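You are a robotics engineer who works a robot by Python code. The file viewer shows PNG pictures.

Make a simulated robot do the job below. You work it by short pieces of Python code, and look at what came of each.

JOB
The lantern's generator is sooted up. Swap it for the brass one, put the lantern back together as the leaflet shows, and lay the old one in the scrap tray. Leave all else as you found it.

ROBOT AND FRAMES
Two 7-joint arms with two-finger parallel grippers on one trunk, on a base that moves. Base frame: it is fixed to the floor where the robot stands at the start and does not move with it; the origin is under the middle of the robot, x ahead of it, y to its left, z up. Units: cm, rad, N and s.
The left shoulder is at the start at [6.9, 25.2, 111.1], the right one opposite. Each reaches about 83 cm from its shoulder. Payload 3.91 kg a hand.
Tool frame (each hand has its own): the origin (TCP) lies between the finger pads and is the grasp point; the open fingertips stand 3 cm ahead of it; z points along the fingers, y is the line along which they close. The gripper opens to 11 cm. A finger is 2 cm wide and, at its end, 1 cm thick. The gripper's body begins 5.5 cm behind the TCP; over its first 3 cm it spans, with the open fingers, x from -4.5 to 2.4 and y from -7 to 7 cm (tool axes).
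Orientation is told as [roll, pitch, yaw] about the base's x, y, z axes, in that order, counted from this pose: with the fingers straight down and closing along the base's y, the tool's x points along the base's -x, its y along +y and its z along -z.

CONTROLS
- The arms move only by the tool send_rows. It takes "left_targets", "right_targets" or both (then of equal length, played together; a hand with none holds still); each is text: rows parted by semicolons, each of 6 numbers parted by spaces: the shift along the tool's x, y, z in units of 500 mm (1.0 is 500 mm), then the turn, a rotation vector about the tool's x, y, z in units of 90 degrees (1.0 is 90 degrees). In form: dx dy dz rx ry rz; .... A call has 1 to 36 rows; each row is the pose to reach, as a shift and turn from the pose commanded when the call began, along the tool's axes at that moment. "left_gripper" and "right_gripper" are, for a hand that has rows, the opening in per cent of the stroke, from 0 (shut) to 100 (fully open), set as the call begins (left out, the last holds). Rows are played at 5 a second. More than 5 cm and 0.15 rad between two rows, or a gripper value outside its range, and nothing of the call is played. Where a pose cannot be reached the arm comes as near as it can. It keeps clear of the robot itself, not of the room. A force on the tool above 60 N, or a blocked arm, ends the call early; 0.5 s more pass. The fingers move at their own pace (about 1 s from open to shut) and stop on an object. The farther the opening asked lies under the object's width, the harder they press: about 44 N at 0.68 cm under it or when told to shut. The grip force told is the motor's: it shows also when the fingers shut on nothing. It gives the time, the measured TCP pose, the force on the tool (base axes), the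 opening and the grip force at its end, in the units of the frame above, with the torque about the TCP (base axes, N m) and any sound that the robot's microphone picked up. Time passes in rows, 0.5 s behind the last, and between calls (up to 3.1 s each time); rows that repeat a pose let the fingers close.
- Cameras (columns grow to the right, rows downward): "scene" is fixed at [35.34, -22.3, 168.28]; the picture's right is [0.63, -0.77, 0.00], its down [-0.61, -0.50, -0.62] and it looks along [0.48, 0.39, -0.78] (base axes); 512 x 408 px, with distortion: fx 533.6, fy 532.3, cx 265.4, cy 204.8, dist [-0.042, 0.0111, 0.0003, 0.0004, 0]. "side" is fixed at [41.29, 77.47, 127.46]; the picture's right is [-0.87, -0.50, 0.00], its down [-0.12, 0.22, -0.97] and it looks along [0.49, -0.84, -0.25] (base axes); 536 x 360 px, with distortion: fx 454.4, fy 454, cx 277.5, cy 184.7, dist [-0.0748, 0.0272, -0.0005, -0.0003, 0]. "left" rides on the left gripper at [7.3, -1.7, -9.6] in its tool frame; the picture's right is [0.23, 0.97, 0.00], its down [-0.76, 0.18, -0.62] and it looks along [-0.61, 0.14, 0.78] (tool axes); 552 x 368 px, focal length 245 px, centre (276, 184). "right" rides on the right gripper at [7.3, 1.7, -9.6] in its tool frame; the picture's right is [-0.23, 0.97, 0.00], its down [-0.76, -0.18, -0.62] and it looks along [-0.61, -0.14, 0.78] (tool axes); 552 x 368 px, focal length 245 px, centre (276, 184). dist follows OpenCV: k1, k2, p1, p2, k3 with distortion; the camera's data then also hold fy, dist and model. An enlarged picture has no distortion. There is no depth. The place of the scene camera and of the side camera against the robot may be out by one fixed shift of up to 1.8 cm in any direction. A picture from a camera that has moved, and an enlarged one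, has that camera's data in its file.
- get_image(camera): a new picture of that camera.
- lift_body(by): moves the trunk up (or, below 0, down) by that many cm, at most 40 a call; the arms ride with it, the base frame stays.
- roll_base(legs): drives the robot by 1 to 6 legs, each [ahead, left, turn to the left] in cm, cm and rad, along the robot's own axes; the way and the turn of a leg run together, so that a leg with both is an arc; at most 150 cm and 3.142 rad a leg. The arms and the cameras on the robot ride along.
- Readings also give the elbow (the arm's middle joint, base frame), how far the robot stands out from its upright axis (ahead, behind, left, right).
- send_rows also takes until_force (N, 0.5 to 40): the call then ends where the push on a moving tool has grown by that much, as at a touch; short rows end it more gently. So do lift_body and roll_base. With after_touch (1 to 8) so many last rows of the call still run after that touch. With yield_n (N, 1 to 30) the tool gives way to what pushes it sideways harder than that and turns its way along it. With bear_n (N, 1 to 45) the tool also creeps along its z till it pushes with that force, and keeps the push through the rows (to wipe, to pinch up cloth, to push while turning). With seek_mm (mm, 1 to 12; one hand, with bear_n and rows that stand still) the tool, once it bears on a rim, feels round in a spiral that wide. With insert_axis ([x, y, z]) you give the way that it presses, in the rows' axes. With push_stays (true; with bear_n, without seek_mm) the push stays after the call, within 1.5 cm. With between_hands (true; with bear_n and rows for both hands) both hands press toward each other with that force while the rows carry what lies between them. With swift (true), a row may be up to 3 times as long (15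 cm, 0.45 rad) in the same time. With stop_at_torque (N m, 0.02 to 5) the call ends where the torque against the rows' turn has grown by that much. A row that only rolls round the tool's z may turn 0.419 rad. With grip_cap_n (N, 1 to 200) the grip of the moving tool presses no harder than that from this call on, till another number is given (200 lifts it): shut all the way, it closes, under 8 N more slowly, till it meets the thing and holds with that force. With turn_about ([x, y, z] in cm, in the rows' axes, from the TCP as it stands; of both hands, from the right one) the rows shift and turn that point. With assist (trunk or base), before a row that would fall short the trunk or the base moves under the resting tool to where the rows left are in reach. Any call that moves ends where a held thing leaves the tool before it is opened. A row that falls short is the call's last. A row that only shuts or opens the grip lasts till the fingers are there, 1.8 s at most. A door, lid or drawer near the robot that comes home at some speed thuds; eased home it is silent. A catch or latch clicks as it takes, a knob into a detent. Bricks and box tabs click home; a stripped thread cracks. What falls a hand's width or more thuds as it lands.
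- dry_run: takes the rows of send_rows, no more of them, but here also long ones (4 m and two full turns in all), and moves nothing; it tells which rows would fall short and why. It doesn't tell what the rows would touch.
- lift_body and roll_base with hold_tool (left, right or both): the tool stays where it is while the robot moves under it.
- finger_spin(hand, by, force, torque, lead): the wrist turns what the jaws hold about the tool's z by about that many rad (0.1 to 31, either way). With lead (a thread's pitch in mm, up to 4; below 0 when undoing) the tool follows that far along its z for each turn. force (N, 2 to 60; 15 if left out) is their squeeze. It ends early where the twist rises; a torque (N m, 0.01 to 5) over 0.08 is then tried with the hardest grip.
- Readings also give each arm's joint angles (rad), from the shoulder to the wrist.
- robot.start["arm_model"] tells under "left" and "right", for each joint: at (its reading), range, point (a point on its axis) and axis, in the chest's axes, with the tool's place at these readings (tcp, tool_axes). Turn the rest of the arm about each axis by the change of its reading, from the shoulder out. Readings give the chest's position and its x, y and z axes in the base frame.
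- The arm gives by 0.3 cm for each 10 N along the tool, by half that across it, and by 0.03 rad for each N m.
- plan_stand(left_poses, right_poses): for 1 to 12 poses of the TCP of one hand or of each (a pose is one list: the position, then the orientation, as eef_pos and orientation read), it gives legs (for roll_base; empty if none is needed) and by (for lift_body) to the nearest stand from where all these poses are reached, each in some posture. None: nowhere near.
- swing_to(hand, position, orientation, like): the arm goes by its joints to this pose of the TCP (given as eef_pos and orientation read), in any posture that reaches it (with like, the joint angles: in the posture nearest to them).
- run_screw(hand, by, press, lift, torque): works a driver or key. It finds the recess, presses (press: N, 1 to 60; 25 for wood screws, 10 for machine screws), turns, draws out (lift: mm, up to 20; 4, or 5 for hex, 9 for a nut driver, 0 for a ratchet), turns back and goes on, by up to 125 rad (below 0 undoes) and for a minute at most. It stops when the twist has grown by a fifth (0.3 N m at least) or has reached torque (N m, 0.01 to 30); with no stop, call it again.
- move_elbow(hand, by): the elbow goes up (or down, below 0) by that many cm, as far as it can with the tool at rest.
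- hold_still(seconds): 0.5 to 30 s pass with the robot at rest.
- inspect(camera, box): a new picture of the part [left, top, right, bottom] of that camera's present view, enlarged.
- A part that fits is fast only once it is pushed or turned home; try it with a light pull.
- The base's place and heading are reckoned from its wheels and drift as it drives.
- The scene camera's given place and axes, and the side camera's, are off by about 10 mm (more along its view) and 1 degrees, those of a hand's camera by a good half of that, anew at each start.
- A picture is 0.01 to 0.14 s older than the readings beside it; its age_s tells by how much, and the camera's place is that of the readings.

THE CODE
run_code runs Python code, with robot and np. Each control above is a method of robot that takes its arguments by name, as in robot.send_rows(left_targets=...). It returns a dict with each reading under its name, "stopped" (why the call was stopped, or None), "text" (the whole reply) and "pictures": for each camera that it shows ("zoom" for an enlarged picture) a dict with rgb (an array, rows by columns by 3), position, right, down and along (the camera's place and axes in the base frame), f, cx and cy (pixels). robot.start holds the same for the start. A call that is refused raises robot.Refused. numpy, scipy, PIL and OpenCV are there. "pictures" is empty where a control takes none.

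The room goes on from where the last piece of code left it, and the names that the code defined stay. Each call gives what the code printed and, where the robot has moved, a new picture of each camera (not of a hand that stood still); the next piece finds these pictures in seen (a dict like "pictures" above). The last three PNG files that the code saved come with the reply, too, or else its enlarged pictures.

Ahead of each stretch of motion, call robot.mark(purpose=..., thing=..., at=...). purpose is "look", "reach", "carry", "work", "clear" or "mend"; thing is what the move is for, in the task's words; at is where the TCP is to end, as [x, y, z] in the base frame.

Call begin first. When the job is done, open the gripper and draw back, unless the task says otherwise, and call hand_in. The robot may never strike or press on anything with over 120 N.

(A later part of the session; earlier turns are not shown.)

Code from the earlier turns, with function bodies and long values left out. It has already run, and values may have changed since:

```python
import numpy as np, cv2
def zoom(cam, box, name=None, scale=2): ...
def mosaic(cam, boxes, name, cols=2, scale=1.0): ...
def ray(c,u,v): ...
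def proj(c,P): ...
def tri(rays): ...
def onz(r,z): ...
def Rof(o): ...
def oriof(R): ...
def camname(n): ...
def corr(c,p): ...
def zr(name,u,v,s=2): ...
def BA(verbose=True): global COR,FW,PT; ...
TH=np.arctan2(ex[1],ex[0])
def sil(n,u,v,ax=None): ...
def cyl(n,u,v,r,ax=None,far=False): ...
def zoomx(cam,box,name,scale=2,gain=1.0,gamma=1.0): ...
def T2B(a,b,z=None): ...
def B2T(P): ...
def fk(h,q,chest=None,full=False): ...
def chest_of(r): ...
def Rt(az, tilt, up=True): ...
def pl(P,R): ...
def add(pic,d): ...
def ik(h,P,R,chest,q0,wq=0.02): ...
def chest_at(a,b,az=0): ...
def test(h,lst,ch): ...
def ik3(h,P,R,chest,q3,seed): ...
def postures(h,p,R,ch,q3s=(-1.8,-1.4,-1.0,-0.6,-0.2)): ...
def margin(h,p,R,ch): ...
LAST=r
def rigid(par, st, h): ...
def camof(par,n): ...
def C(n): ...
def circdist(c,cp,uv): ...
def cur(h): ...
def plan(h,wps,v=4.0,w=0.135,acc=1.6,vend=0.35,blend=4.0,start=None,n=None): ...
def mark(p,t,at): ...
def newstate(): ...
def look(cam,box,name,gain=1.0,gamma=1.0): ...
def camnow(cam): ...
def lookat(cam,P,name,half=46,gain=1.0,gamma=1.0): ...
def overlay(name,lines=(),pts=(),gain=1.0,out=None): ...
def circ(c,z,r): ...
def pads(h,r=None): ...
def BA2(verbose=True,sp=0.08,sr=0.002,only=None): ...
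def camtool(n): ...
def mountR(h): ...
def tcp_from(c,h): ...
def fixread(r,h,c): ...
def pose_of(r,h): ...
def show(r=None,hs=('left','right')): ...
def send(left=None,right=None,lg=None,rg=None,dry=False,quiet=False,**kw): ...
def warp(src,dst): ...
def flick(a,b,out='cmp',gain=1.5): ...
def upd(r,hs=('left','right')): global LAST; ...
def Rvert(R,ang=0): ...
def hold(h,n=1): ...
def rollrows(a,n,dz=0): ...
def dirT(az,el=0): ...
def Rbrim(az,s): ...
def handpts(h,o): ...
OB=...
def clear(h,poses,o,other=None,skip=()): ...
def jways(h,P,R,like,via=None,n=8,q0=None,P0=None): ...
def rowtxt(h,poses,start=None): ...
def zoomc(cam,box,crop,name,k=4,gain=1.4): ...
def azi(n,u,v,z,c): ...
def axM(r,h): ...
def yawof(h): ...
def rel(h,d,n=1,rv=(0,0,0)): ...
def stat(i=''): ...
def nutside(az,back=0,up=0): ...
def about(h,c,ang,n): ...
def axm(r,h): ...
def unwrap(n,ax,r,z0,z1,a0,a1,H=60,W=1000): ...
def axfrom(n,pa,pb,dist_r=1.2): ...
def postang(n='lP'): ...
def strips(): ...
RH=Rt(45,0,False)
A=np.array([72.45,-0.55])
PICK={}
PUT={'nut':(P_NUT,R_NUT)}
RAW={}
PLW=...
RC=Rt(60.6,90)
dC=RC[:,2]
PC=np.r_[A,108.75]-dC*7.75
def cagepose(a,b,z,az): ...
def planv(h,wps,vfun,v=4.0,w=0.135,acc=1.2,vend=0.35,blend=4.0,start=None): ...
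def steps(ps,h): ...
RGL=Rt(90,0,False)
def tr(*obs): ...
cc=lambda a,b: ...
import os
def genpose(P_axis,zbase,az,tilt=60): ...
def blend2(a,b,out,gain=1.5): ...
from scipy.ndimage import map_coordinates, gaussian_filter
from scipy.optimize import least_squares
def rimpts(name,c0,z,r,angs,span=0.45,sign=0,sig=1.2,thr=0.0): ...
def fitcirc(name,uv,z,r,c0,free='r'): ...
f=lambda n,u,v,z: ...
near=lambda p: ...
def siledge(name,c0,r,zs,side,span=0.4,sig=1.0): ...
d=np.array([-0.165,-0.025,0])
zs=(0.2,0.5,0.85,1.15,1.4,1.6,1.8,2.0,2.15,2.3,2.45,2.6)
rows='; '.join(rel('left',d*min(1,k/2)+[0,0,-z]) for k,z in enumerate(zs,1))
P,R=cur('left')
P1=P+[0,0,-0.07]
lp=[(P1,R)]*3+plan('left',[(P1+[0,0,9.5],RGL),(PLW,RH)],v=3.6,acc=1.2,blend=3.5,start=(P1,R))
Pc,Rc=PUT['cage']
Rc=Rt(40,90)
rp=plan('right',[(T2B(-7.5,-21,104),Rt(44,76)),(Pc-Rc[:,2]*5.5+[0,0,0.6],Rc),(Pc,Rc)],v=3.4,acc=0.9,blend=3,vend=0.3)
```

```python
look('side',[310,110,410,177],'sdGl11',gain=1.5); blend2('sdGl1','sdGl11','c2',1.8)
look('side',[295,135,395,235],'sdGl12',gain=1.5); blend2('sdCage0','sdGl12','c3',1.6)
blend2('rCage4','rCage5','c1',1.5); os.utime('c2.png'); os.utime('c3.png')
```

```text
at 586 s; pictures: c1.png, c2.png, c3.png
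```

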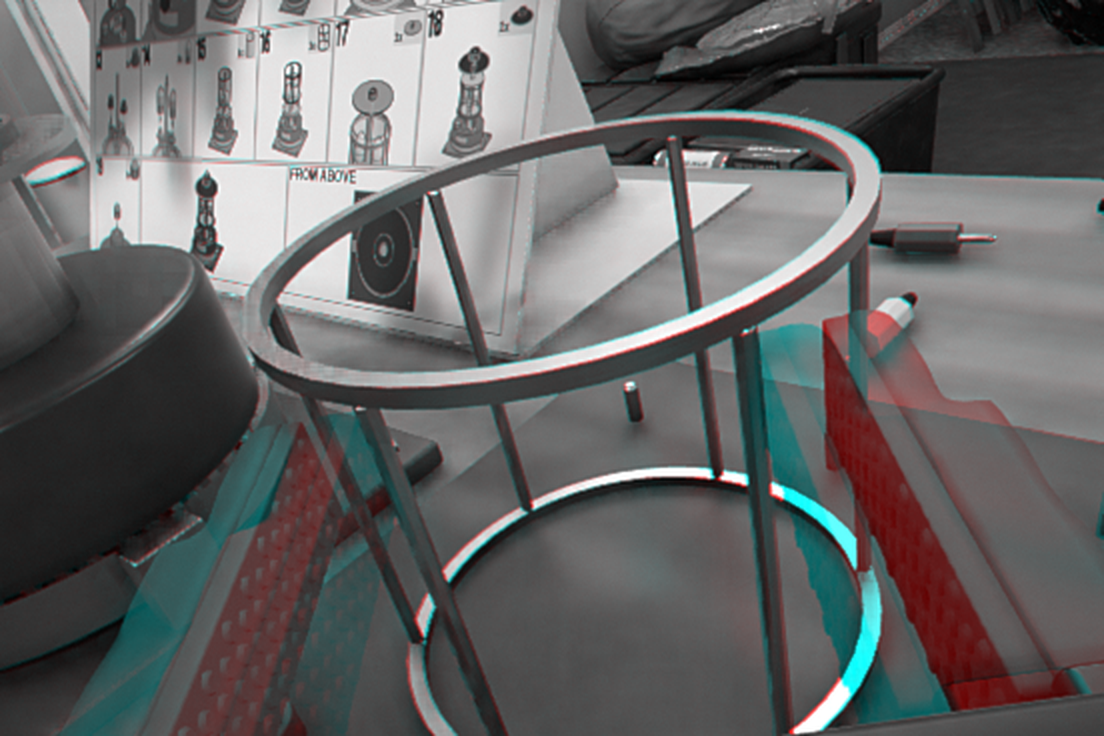

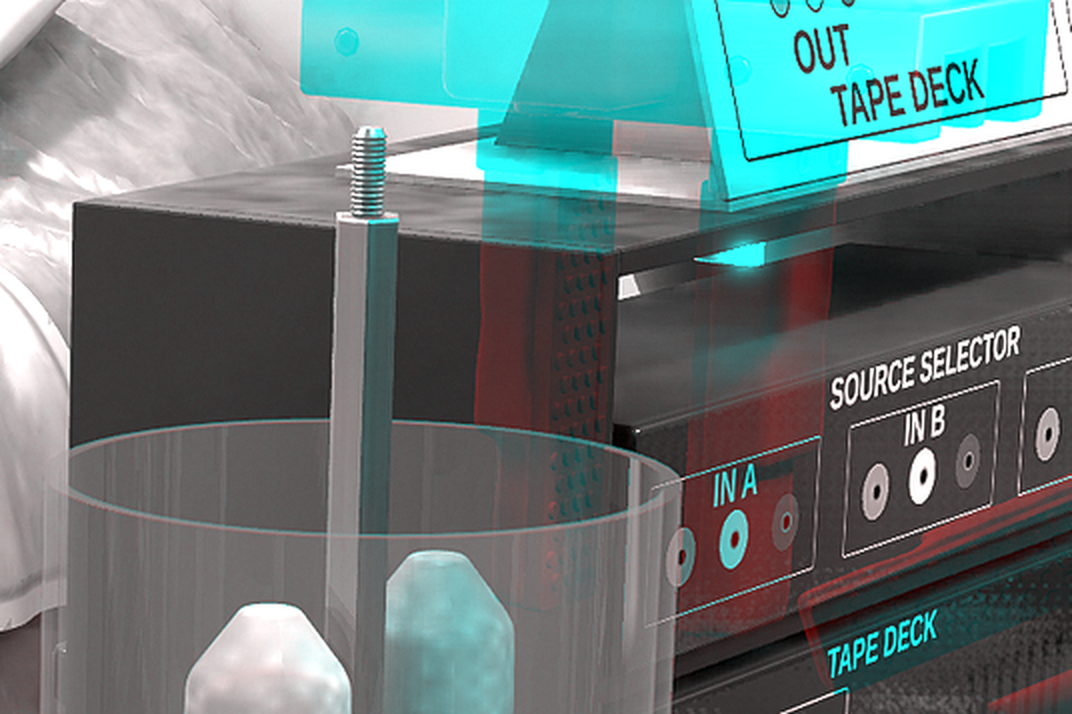

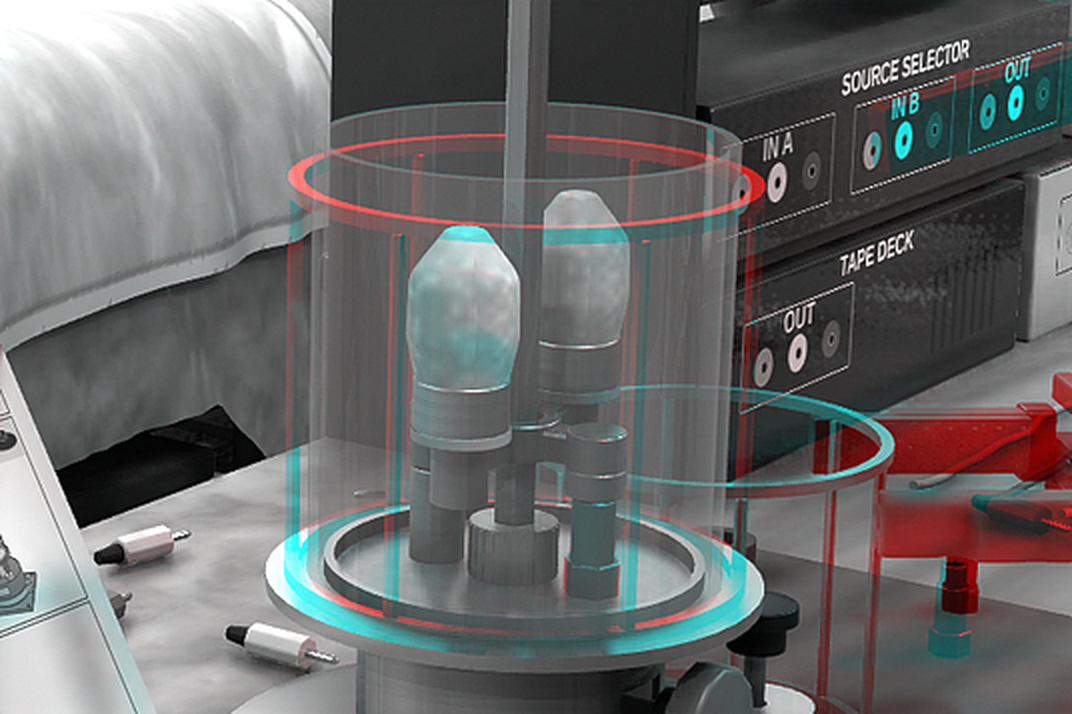

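```python
upd(robot.send_rows(right_targets='0 0 0 0 0 0',right_gripper=0,grip_cap_n=40)); show(hs=['right'])
P,R=cur('right'); OB.pop('cageT',None)
P0=PICK['cage'][0]
near=lambda p:np.hypot(*(p[:2]-P0[:2]))<1.5
if 6.1<LAST['right_opening']<6.4:
    rp=planv('right',[cagepose(6,-22,108,40),cagepose(5,-19,127.5,45),(P0+[0,0,20.6],RC),(P0+[0,0,12.6],RC)],lambda p:2.0 if near(p) else 9,v=3.6,blend=[4,7,3],acc=1.0,vend=0.3)
    steps(rp,'right')
    for p,R_ in rp:
        c=B2T(p+R_[:,2]*7.75); print('r %.1f bottom %.1f'%(np.hypot(c[0],c[1]),c[2]-9.2),end=' | ')
    r=send(right=rp,dry=True)
    if 'every row' in r['text']:
        mark('carry','cage',P0)
        send(right=rp); print(LAST['right_eef_pos'],RAW['cage'])
        look('right',[126,40,426,240],'rCage6',gain=1.5); blend2('rCage3','rCage6','c1',1.5)
        look('side',[295,120,395,187],'sdCage6',gain=1.6)
        lookat('scene',np.r_[A,111.5],'scCage6',half=55,gain=1.2)
```

```text
t 587.5 stopped: None chest [23.87, -0.5, 124.39] base [23.78, -0.11, -0.16]
right T [  0.09 -26.85  95.84] B [ 68.26 -27.09  95.84] z [0.859, 0.511, 0.003] y [0.511, -0.859, -0.003] F [-0.1, 0.5, 0.7] M [0.01, -0.04, 0.01] open 6.22 grip 44.1 q [ 1.08  1.02 -1.59  1.87 -1.57 -0.55 -0.52]
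['left_mean force: [-0.18, -0.22, 0.07]', 'right_mean force: [-0.02, -0.16, 0.09]']
21 rows [0.8, 1.6, 2.7, 3.4, 3.5, 3.5, 3.5, 3.5, 3.5, 3.5, 3.4, 3.5, 3.5, 3.1, 2.5, 2.0, 1.9, 1.9, 1.6, 1.2, 0.6]
r 22.7 bottom 87.4 | r 22.7 bottom 89.1 | r 22.7 bottom 91.8 | r 22.8 bottom 95.2 | r 22.6 bottom 98.6 | r 22.3 bottom 102.1 | r 21.7 bottom 105.5 | r 21.2 bottom 109.0 | r 20.5 bottom 112.5 | r 19.0 bottom 115.7 | r 16.2 bottom 118.0 | r 12.5 bottom 119.0 | r 8.7 bottom 119.4 | r 5.4 bottom 119.7 | r 2.7 bottom 119.9 | r 0.7 bottom 119.3 | r 0.1 bottom 117.5 | r 0.1 bottom 115.6 | r 0.1 bottom 113.9 | r 0.1 bottom 112.8 | r 0.1 bottom 112.2 | dry 21 every row is in reach
t 592.1 stopped: None chest [23.9, -0.65, 124.48] base [23.78, -0.11, -0.16]
right T [ -3.81  -6.86 121.24] B [ 67.6   -6.74 121.24] z [0.621, 0.784, -0.004] y [0.784, -0.621, -0.001] F [-0.1, 0.5, -1.2] M [-0.05, 0.07, -0.01] open 6.22 grip 44.6 q [ 1.85  0.74 -1.72  2.2  -0.29 -0.41 -1.28]
[67.604, -6.737, 121.237] ([67.593, -6.566, 108.804], [2.11, 1.568, -0.138])
at 592 s; pictures: scene, right, side, c1.png, sdCage6.png, scCage6.png
```

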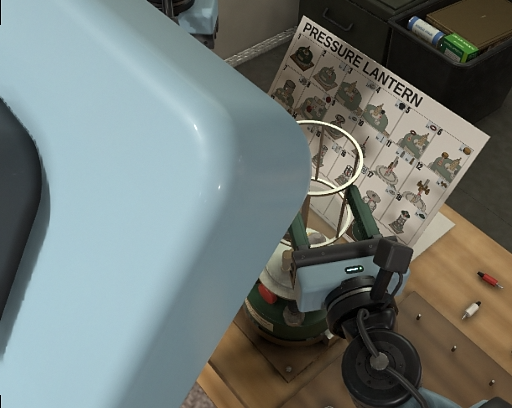

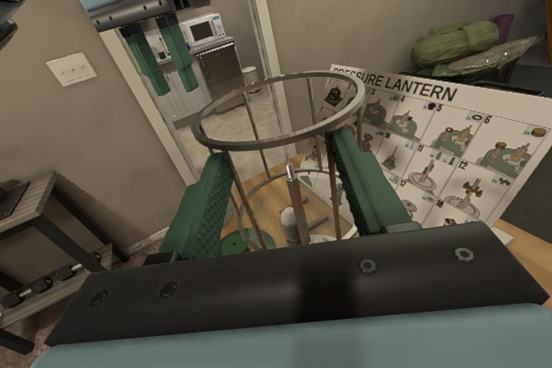

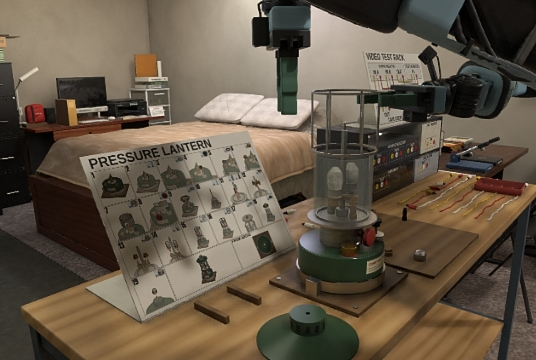

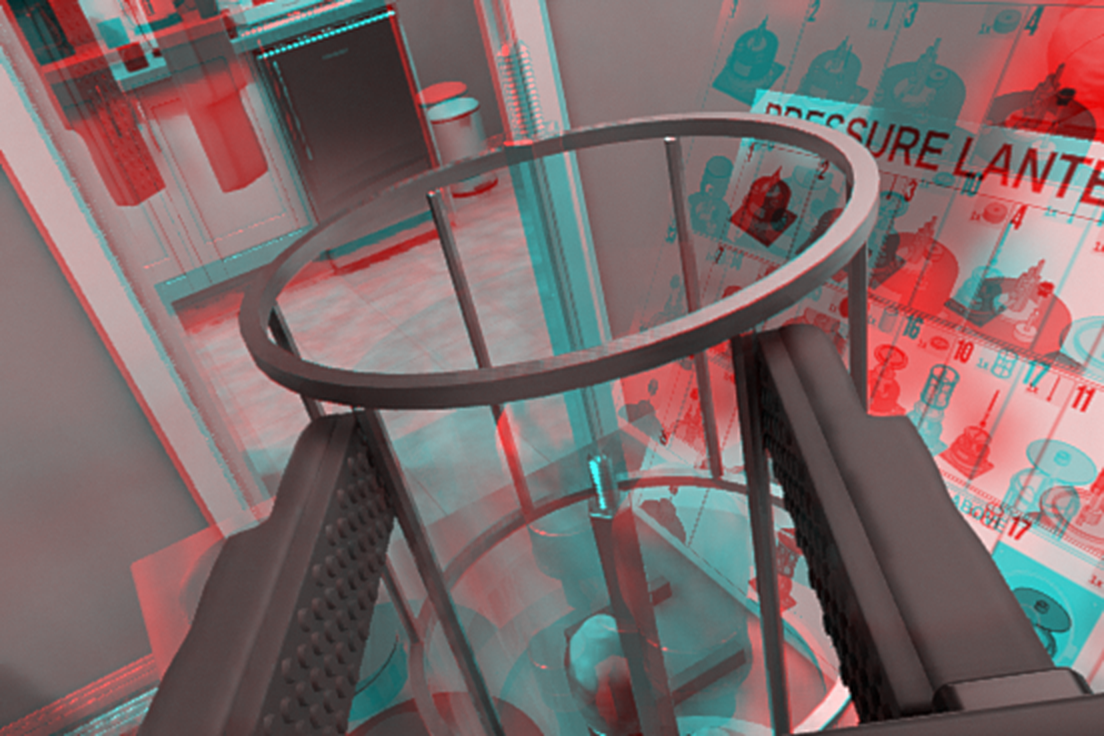

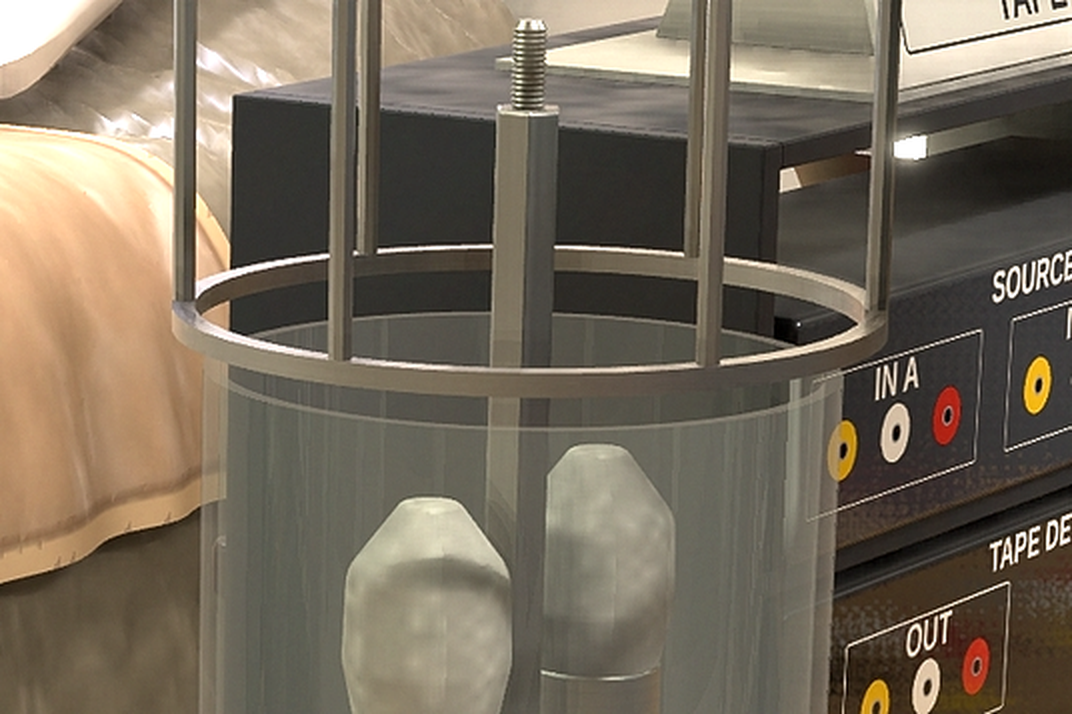

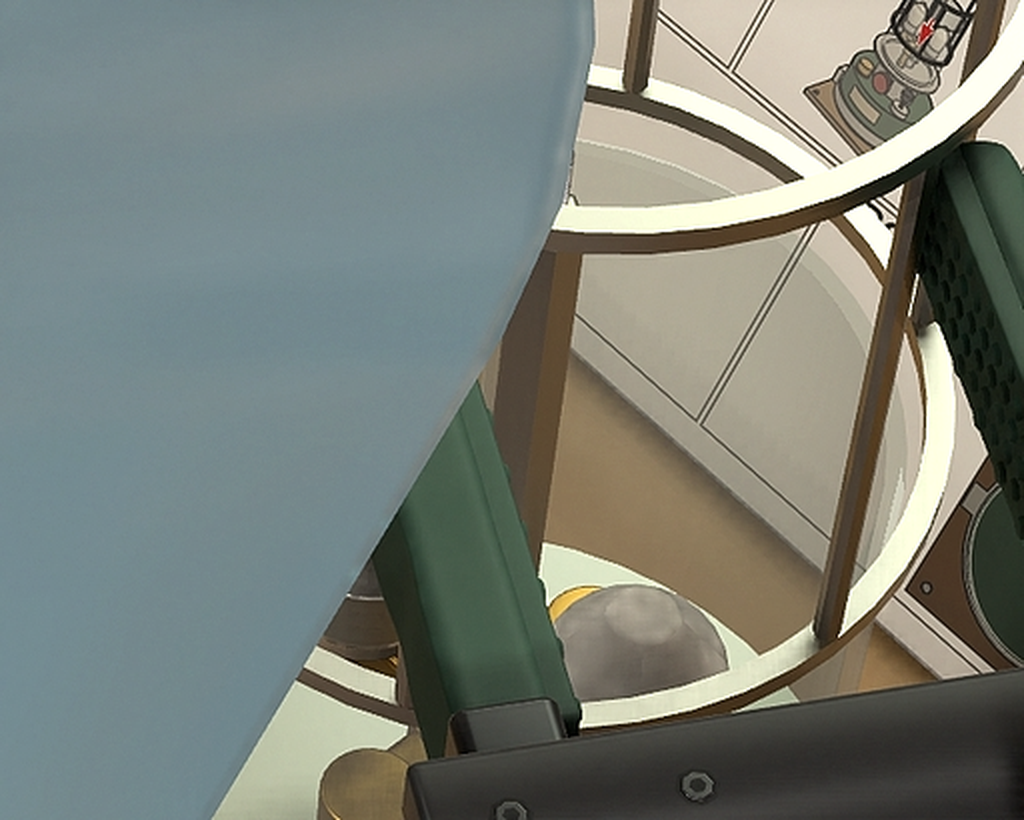

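```python
def fit2(name,pts,z,r):
    def res(p): return np.array([np.hypot(*(onz(zr(name,u,v),z)[:2]-p))-r for u,v in pts])
    s=least_squares(res,A); return np.round(s.x-A,2),np.round(res(s.x),2)
zc=cur('right')[0][2]-9.2+0.45
print('side z of ring',sil('sdCage6',172,306,A),sil('sdCage6',888,316,A))
overlay('scCage6',[circ(A,zc,6.08),circ(A,zc,5.7),circ(A,111.4,5.45),circ(A,zc+10.5,6.08)],gain=1.2,out='o1')
uv=rimpts('scCage6',A,zc,6.08,list(range(-110,60,4))+list(range(195,215,3)),span=0.28,sign=-1,thr=1.0); print(len(uv),fitcirc('scCage6',uv,zc,6.08,A,'r'),A)
uv=rimpts('scCage6',A,zc,5.7,list(range(-110,60,4))+list(range(195,215,3)),span=0.28,sign=1,thr=1.0); print(len(uv),fitcirc('scCage6',uv,zc,5.7,A,'r'),A)
uv=rimpts('scCage2',A,110.55,6.08,list(range(-170,10,4)),span=0.28,sign=-1,thr=1.0); print('start, top ring',len(uv),fitcirc('scCage2',uv,110.55,6.08,A,'r'),A)
```

```text
side z of ring [ -6.04 112.49] [  6.17 112.59]
39 (array([72.47, -0.65,  6.1 ]), 0.011381733321483622) [72.45 -0.55]
38 (array([72.47, -0.65,  5.69]), 0.011837549664590163) [72.45 -0.55]
start, top ring 35 (array([72.38, -0.63,  6.1 ]), 0.0034494900881396617) [72.45 -0.55]
at 592 s; pictures: o1.png
```

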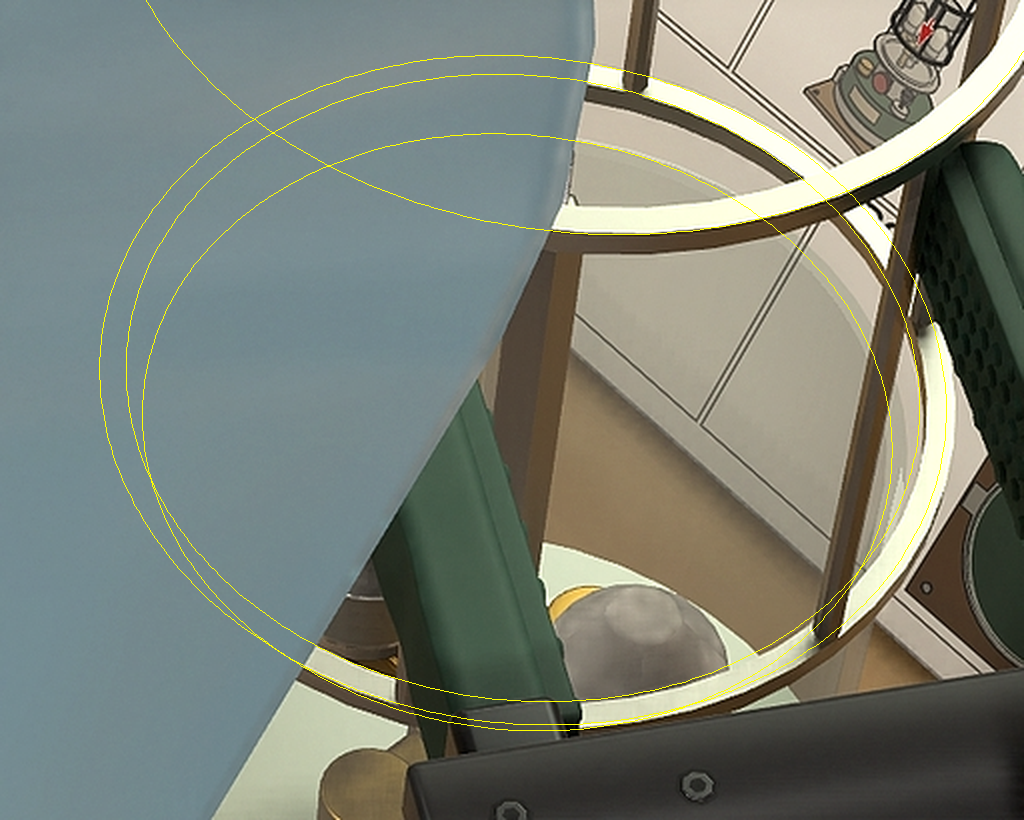

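```python
P,R=cur('right'); H=P[2]-P0[2]
d=np.array([0.05,0.04,0])
zs=[0.25,0.6,1.0]+list(np.arange(1.5,H-0.5,0.5))+[H-0.4,H-0.2,H,H+0.15,H+0.3,H+0.45]
rows='; '.join(rel('right',d+[0,0,-z]) for z in zs); print(len(zs))
upd(robot.send_rows(right_targets=rows,until_force=3.0)); show(hs=['right']); print(LAST['right_eef_pos'],RAW['cage'])
look('side',[295,135,395,235],'sdCage7',gain=1.5); blend2('sdCage0','sdCage7','c1',1.6)
lookat('scene',PC+dC*3,'scCage7',half=50,gain=1.3); blend2('scCage2','scCage7','c2',1.2); os.utime('c1.png')
```

```text
30
t 598.7 stopped: stopped in row 30 (right hand): the force on the tool changed by as much as was asked; the commanded pose now lies on the row's line, as far along as the tool got chest [23.89, -0.65, 124.48] base [23.78, -0.1, -0.16]
right T [ -3.65  -6.71 108.66] B [ 67.78  -6.61 108.66] z [0.622, 0.783, 0.004] y [0.783, -0.622, -0.003] F [0.0, 0.0, 0.0] M [0.02, -0.04, -0.02] open 6.22 grip 43.5 q [ 1.37  0.71 -1.58  2.08 -0.71 -0.34 -1.26]
["stopped in row 30 (right hand): the force on the tool changed by as much as was asked; the commanded pose now lies on the row's line, as far along as the tool got"]
[67.785, -6.611, 108.657] ([67.593, -6.566, 108.804], [2.11, 1.568, -0.138])
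at 599 s; pictures: scene, right, side, scCage7.png, c1.png, c2.png
```

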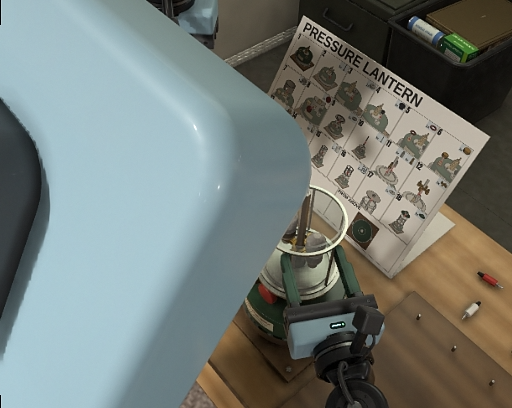

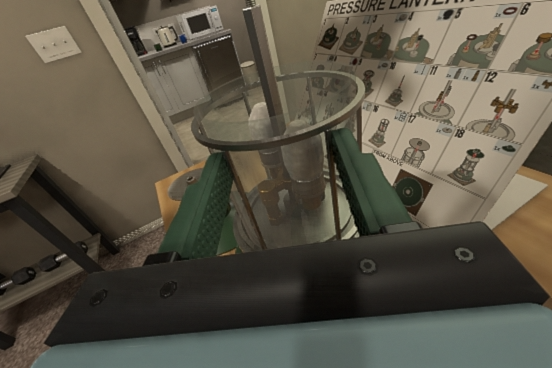

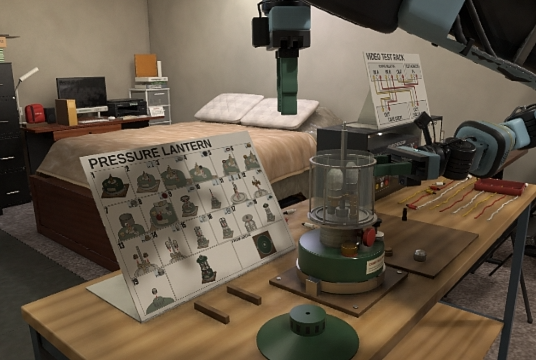

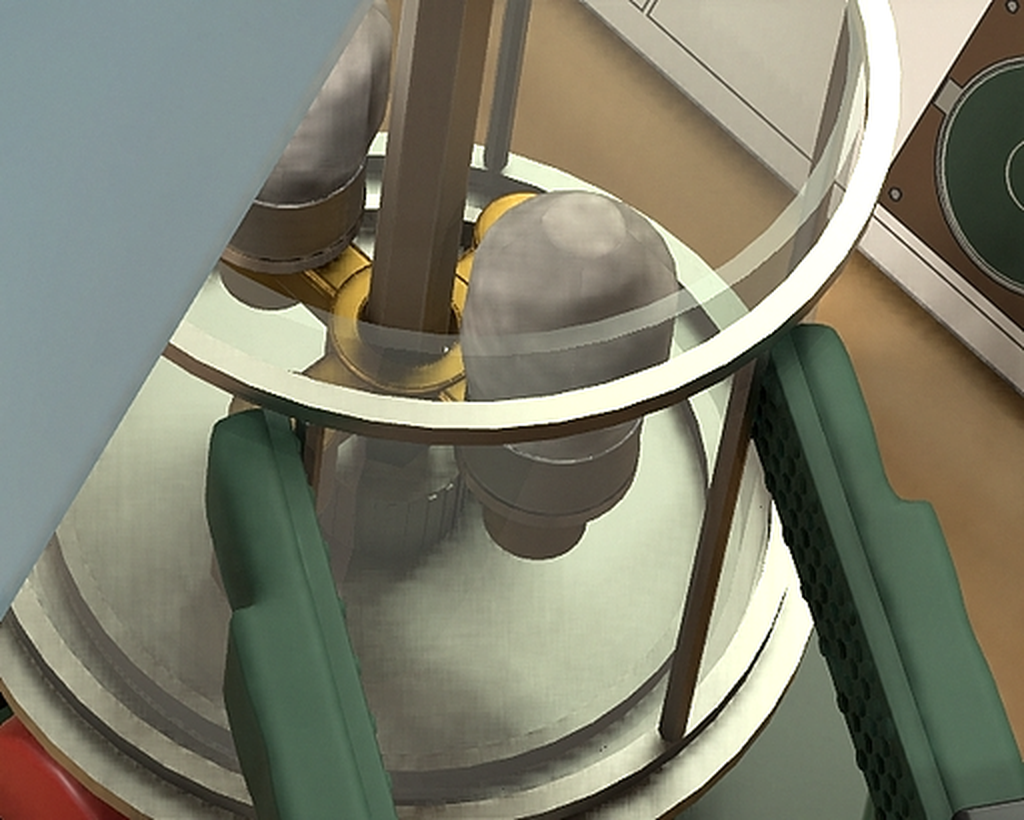

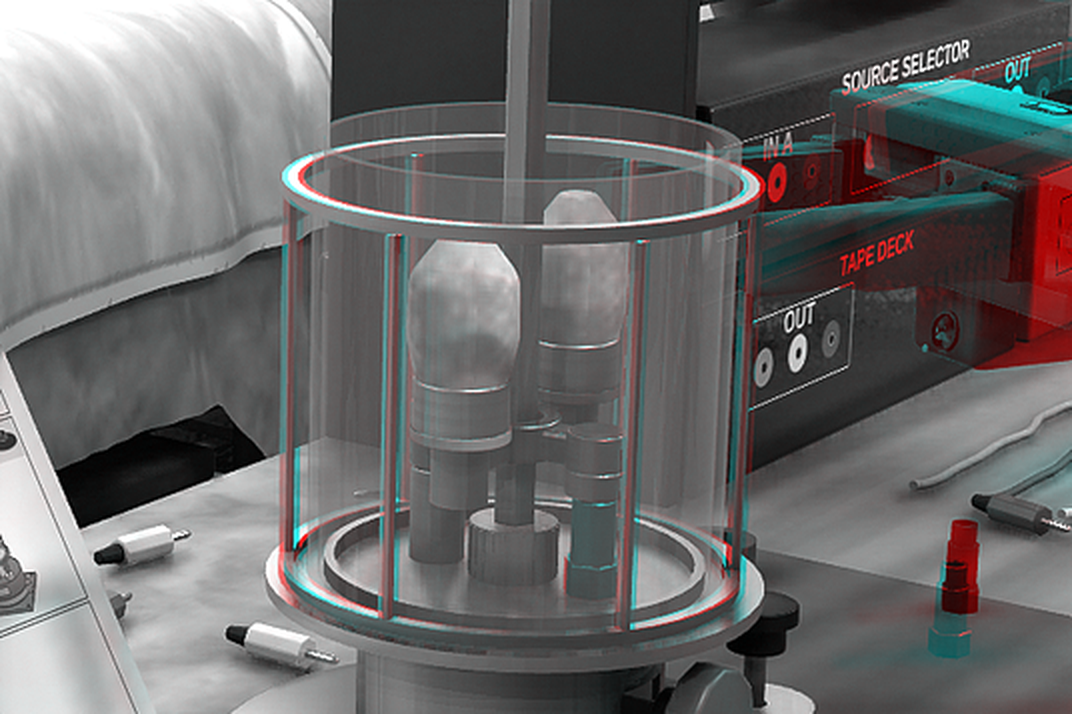

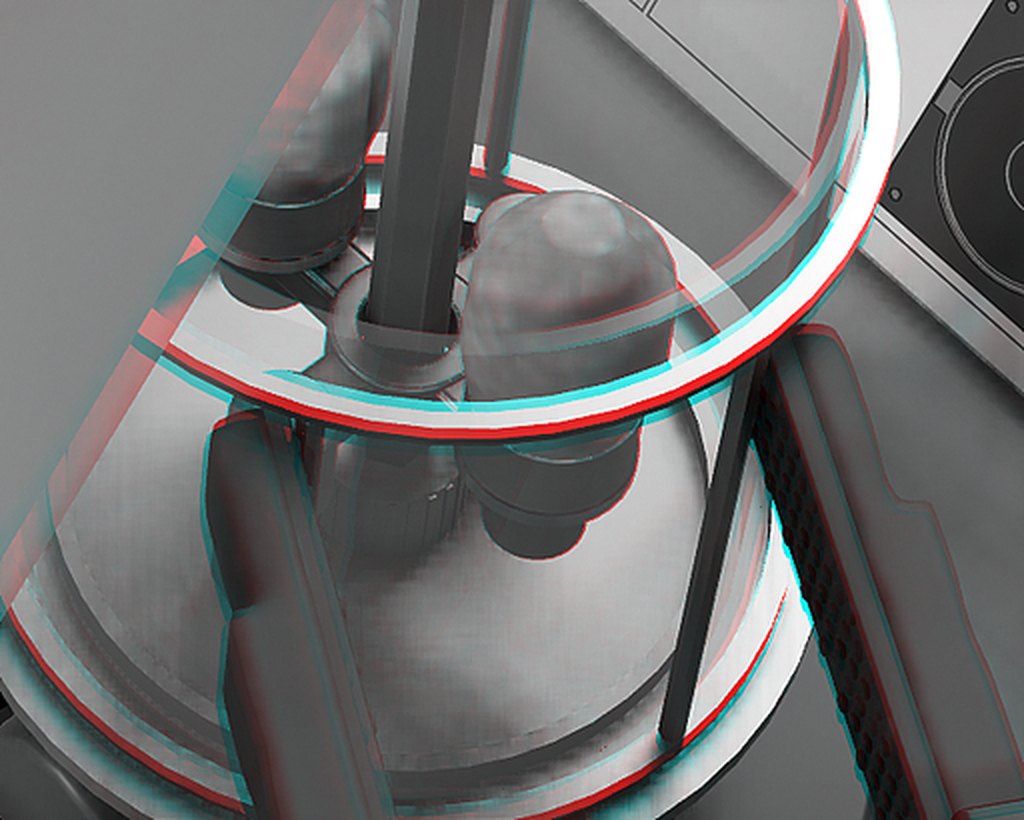

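```python
for n in ('scCage2','scCage7'):
    uv=rimpts(n,A,110.55,6.08,list(range(-170,10,4)),span=0.28,sign=-1,thr=1.0); print(n,'top ring',len(uv),fitcirc(n,uv,110.55,6.08,A,'r'))
uv=rimpts('scStub',A,99.6,6.55,list(range(-80,40,4)),span=0.3,sign=-1,thr=1.0); print('plate',len(uv),fitcirc('scStub',uv,99.6,6.55,A,'r'))
uv=rimpts('scStub',A,100.1,5.02,list(range(-170,-60,4)),span=0.2,sign=-1,thr=1.0); print('ring',len(uv),fitcirc('scStub',uv,100.1,5.02,A,'r'))
for n in ('sdCage0','sdCage7'):
    print(n,'cage',[siledge(n,A,6.08,[110.3],s,span=0.3)[0] for s in(-1,1)],'post',[siledge(n,A,0.55,[113,113.5],s,span=0.25)[0] for s in(-1,1)])
```

```text
scCage2 top ring 35 (array([72.38, -0.63,  6.1 ]), 0.0034494900881396617)
scCage7 top ring 34 (array([72.51, -0.55,  6.09]), 0.004341589240378418)
plate 2 (array([72.82, -3.47,  6.59]), 4.297462652402828e-08)
ring 25 (array([72.44, -0.56,  5.06]), 0.0030707432807348667)
sdCage0 cage [[-0.01], [0.09]] post [[0.0, -0.01], [-0.04, -0.06]]
sdCage7 cage [[-0.28], [-0.16]] post [[0.0, 0.0], [-0.04, -0.04]]
at 599 s; pictures: none, as the robot has not moved
```

```python
P,R=cur('right'); OB['cage']=(0,0,6.1,99.5,110.5)
RW1=Rt(60,80); Pw1=T2B(-8.5,-14.7,110.2)
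rp=hold('right',3)+plan('right',[(P-R[:,2]*3,R),(Pw1,RW1)],v=2.6,acc=1.0,blend=1.5)
mark('clear','cage',Pw1)
send(right=rp,rg=75)
Ps=PUT['shield'][0]
lp=plan('left',[(Ps+[0,0,10],RH),(Ps,RH)],v=4.0,acc=1.1,blend=5,vend=0.3)
clear('left',lp,3.8); steps(lp,'left')
mark('reach','heat shield',Ps)
send(left=lp); print(LAST['left_eef_pos'],RAW['shieldput'])
look('left',[196,95,356,235],'lSh2'); blend2('lShPut','lSh2','c1',1.1)
```

```text
t 601.4 stopped: None chest [23.89, -0.66, 124.48] base [23.78, -0.11, -0.16]
right T [ -8.59 -14.65 110.51] B [ 61.64 -13.66 110.51] z [0.625, 0.76, -0.18] y [0.773, -0.634, 0.009] F [0.2, -0.3, 0.1] M [0.03, 0.02, -0.02] open 8.2 grip 0.1 q [ 1.72  1.   -1.88  2.36 -0.38 -0.35 -1.42]
{'hoodT': (5.7, 13), 'shieldT': (0.4, 13), 'bossT': (1.0, 12), 'table': (-0.0, 13)}
14 rows [0.8, 1.9, 3.0, 3.9, 4.0, 4.0, 4.0, 4.0, 3.7, 3.1, 2.6, 1.9, 1.3, 0.6]
t 604.5 stopped: None chest [23.83, -0.59, 124.41] base [23.78, -0.11, -0.16]
left T [-8.75 37.1  89.66] B [69.74 37.45 89.66] z [0.002, 0.001, -1.0] y [-0.587, 0.81, -0.001] F [-0.1, -0.4, 0.4] M [-0.03, 0.01, 0.01] open 3.82 grip 0.0 q [ 1.78  1.28 -2.04  1.79 -1.68  1.11 -1.82]
[69.742, 37.452, 89.655] ([69.871, 37.29, 89.66], [-0.002, 0.002, 0.62])
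at 605 s; pictures: scene, right, left, side, lSh2.png, c1.png
```

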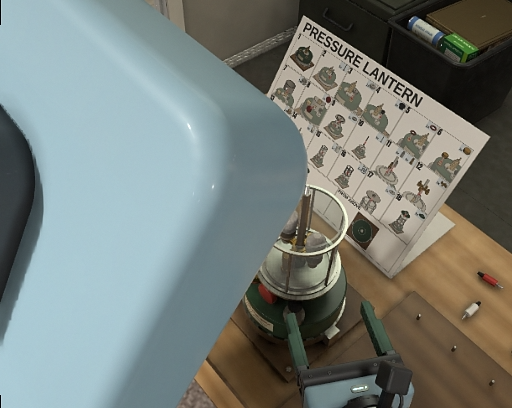

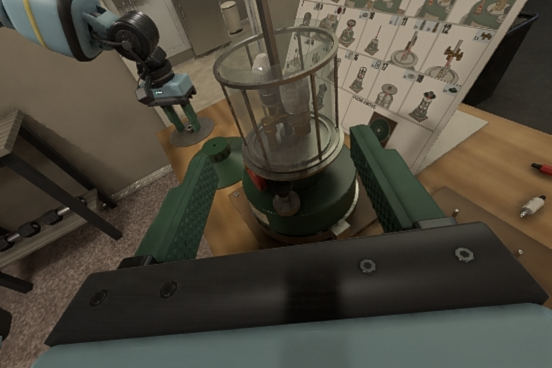

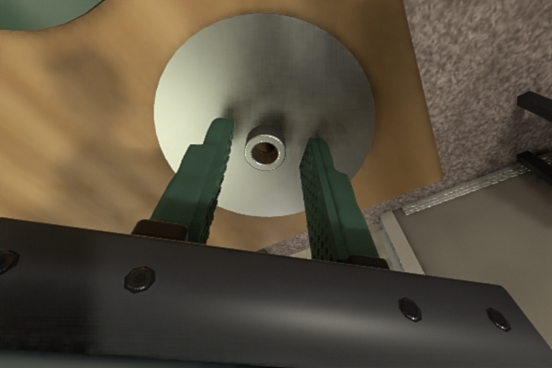

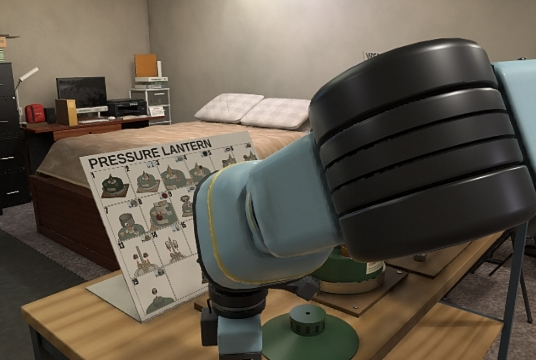

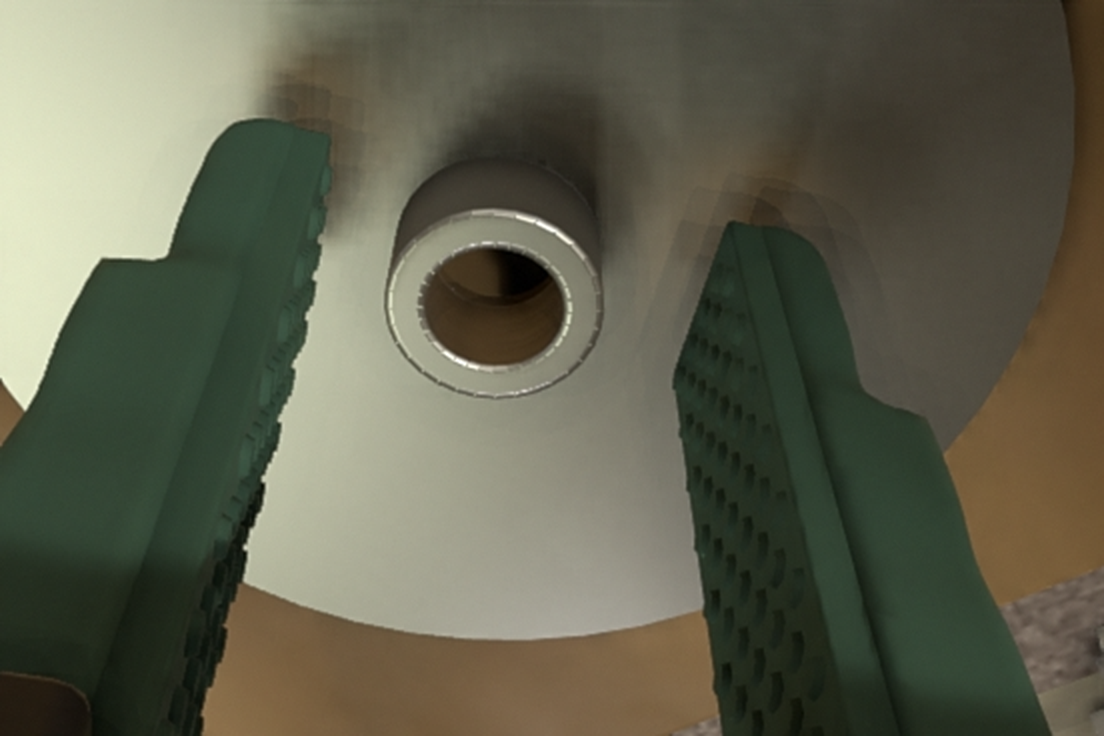

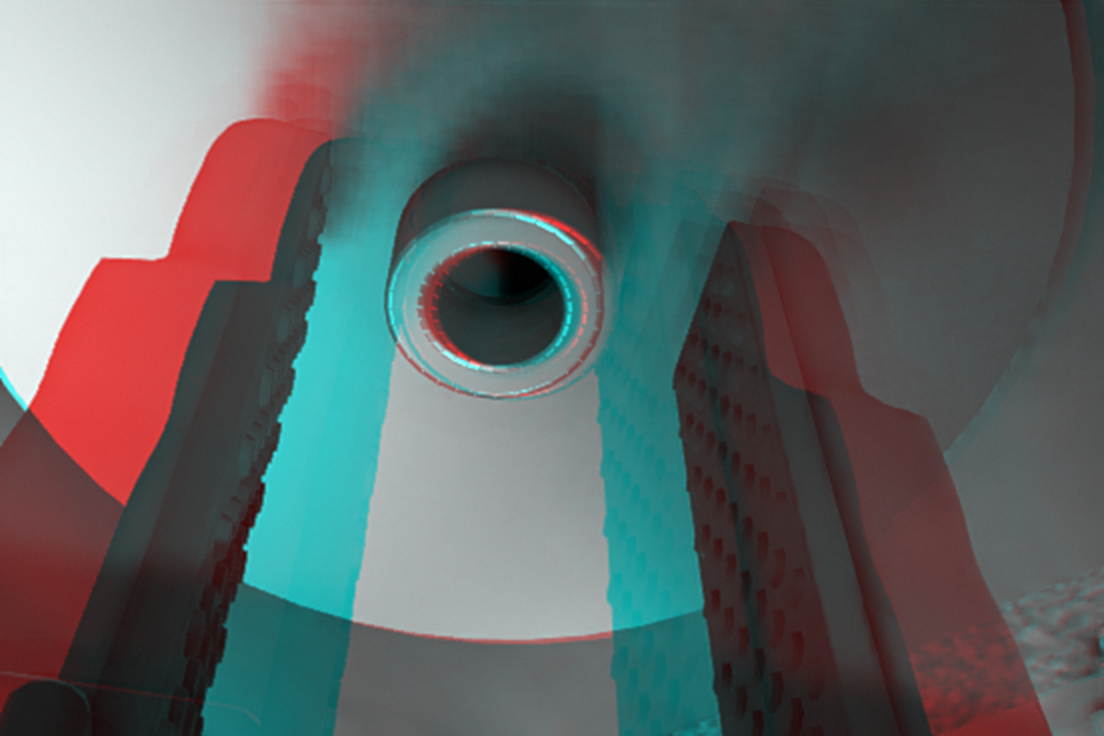

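```python
row='0 %.5f %.5f 0 0 0'%(-0.15/50,0.06/50)
upd(robot.send_rows(left_targets='; '.join([row]*4),left_gripper=0,grip_cap_n=25)); show(hs=['left'])
look('left',[196,95,356,235],'lSh3')
P,R=cur('left'); OB.pop('shieldT',None); OB.pop('bossT',None)
P0=np.array([72.40,-0.60,115.1])
near=lambda p:np.hypot(*(p[:2]-P0[:2]))<1.5
if 1.9<LAST['left_opening']<2.3:
    lp=planv('left',[(P+[0,0,14],RH),(T2B(-6.5,28,122),RH),(P0+[0,0,10.5],RH),(P0+[0,0,6.7],RH)],lambda p:1.6 if near(p) else 9,v=4.0,blend=[5,10,2.6],acc=1.0,vend=0.3)
    steps(lp,'left')
    mark('carry','heat shield',P0)
    send(left=lp); print(LAST['left_eef_pos'])
    look('left',[196,95,356,235],'lSh4'); 
    look('side',[315,100,375,140],'sdSh4',gain=1.6)
    lookat('right',np.r_[A,117.5],'rSh4',half=60,gain=1.6)
```

```text
t 605.8 stopped: None chest [23.82, -0.59, 124.41] base [23.78, -0.1, -0.16]
left T [-8.73 36.95 89.56] B [69.74 37.3  89.56] z [0.004, -0.002, -1.0] y [-0.587, 0.81, -0.004] F [-0.4, 0.5, -0.2] M [0.02, -0.02, 0.02] open 2.1 grip 20.5 q [ 1.78  1.28 -2.04  1.79 -1.68  1.11 -1.82]
['left_mean force: [0.12, -0.04, 0.24]', 'right_mean force: [-0.02, -0.09, -0.13]']
22 rows [0.8, 1.8, 2.7, 3.6, 4.0, 3.9, 3.9, 3.9, 4.0, 3.9, 4.0, 3.9, 4.0, 3.9, 3.7, 3.3, 2.6, 2.0, 1.5, 1.5, 1.2, 0.6]
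t 610.6 stopped: None chest [23.8, -0.59, 124.44] base [23.78, -0.11, -0.16]
left T [  0.14  -0.14 121.69] B [ 72.57  -0.73 121.69] z [-0.007, 0.0, -1.0] y [-0.585, 0.811, 0.004] F [0.2, 0.3, -0.9] M [-0.06, 0.03, -0.02] open 2.1 grip 21.7 q [ 2.22  0.34 -1.7   1.44 -1.17  1.65 -1.27]
[72.571, -0.73, 121.686]
at 611 s; pictures: scene, left, side, lSh4.png, sdSh4.png, rSh4.png
```

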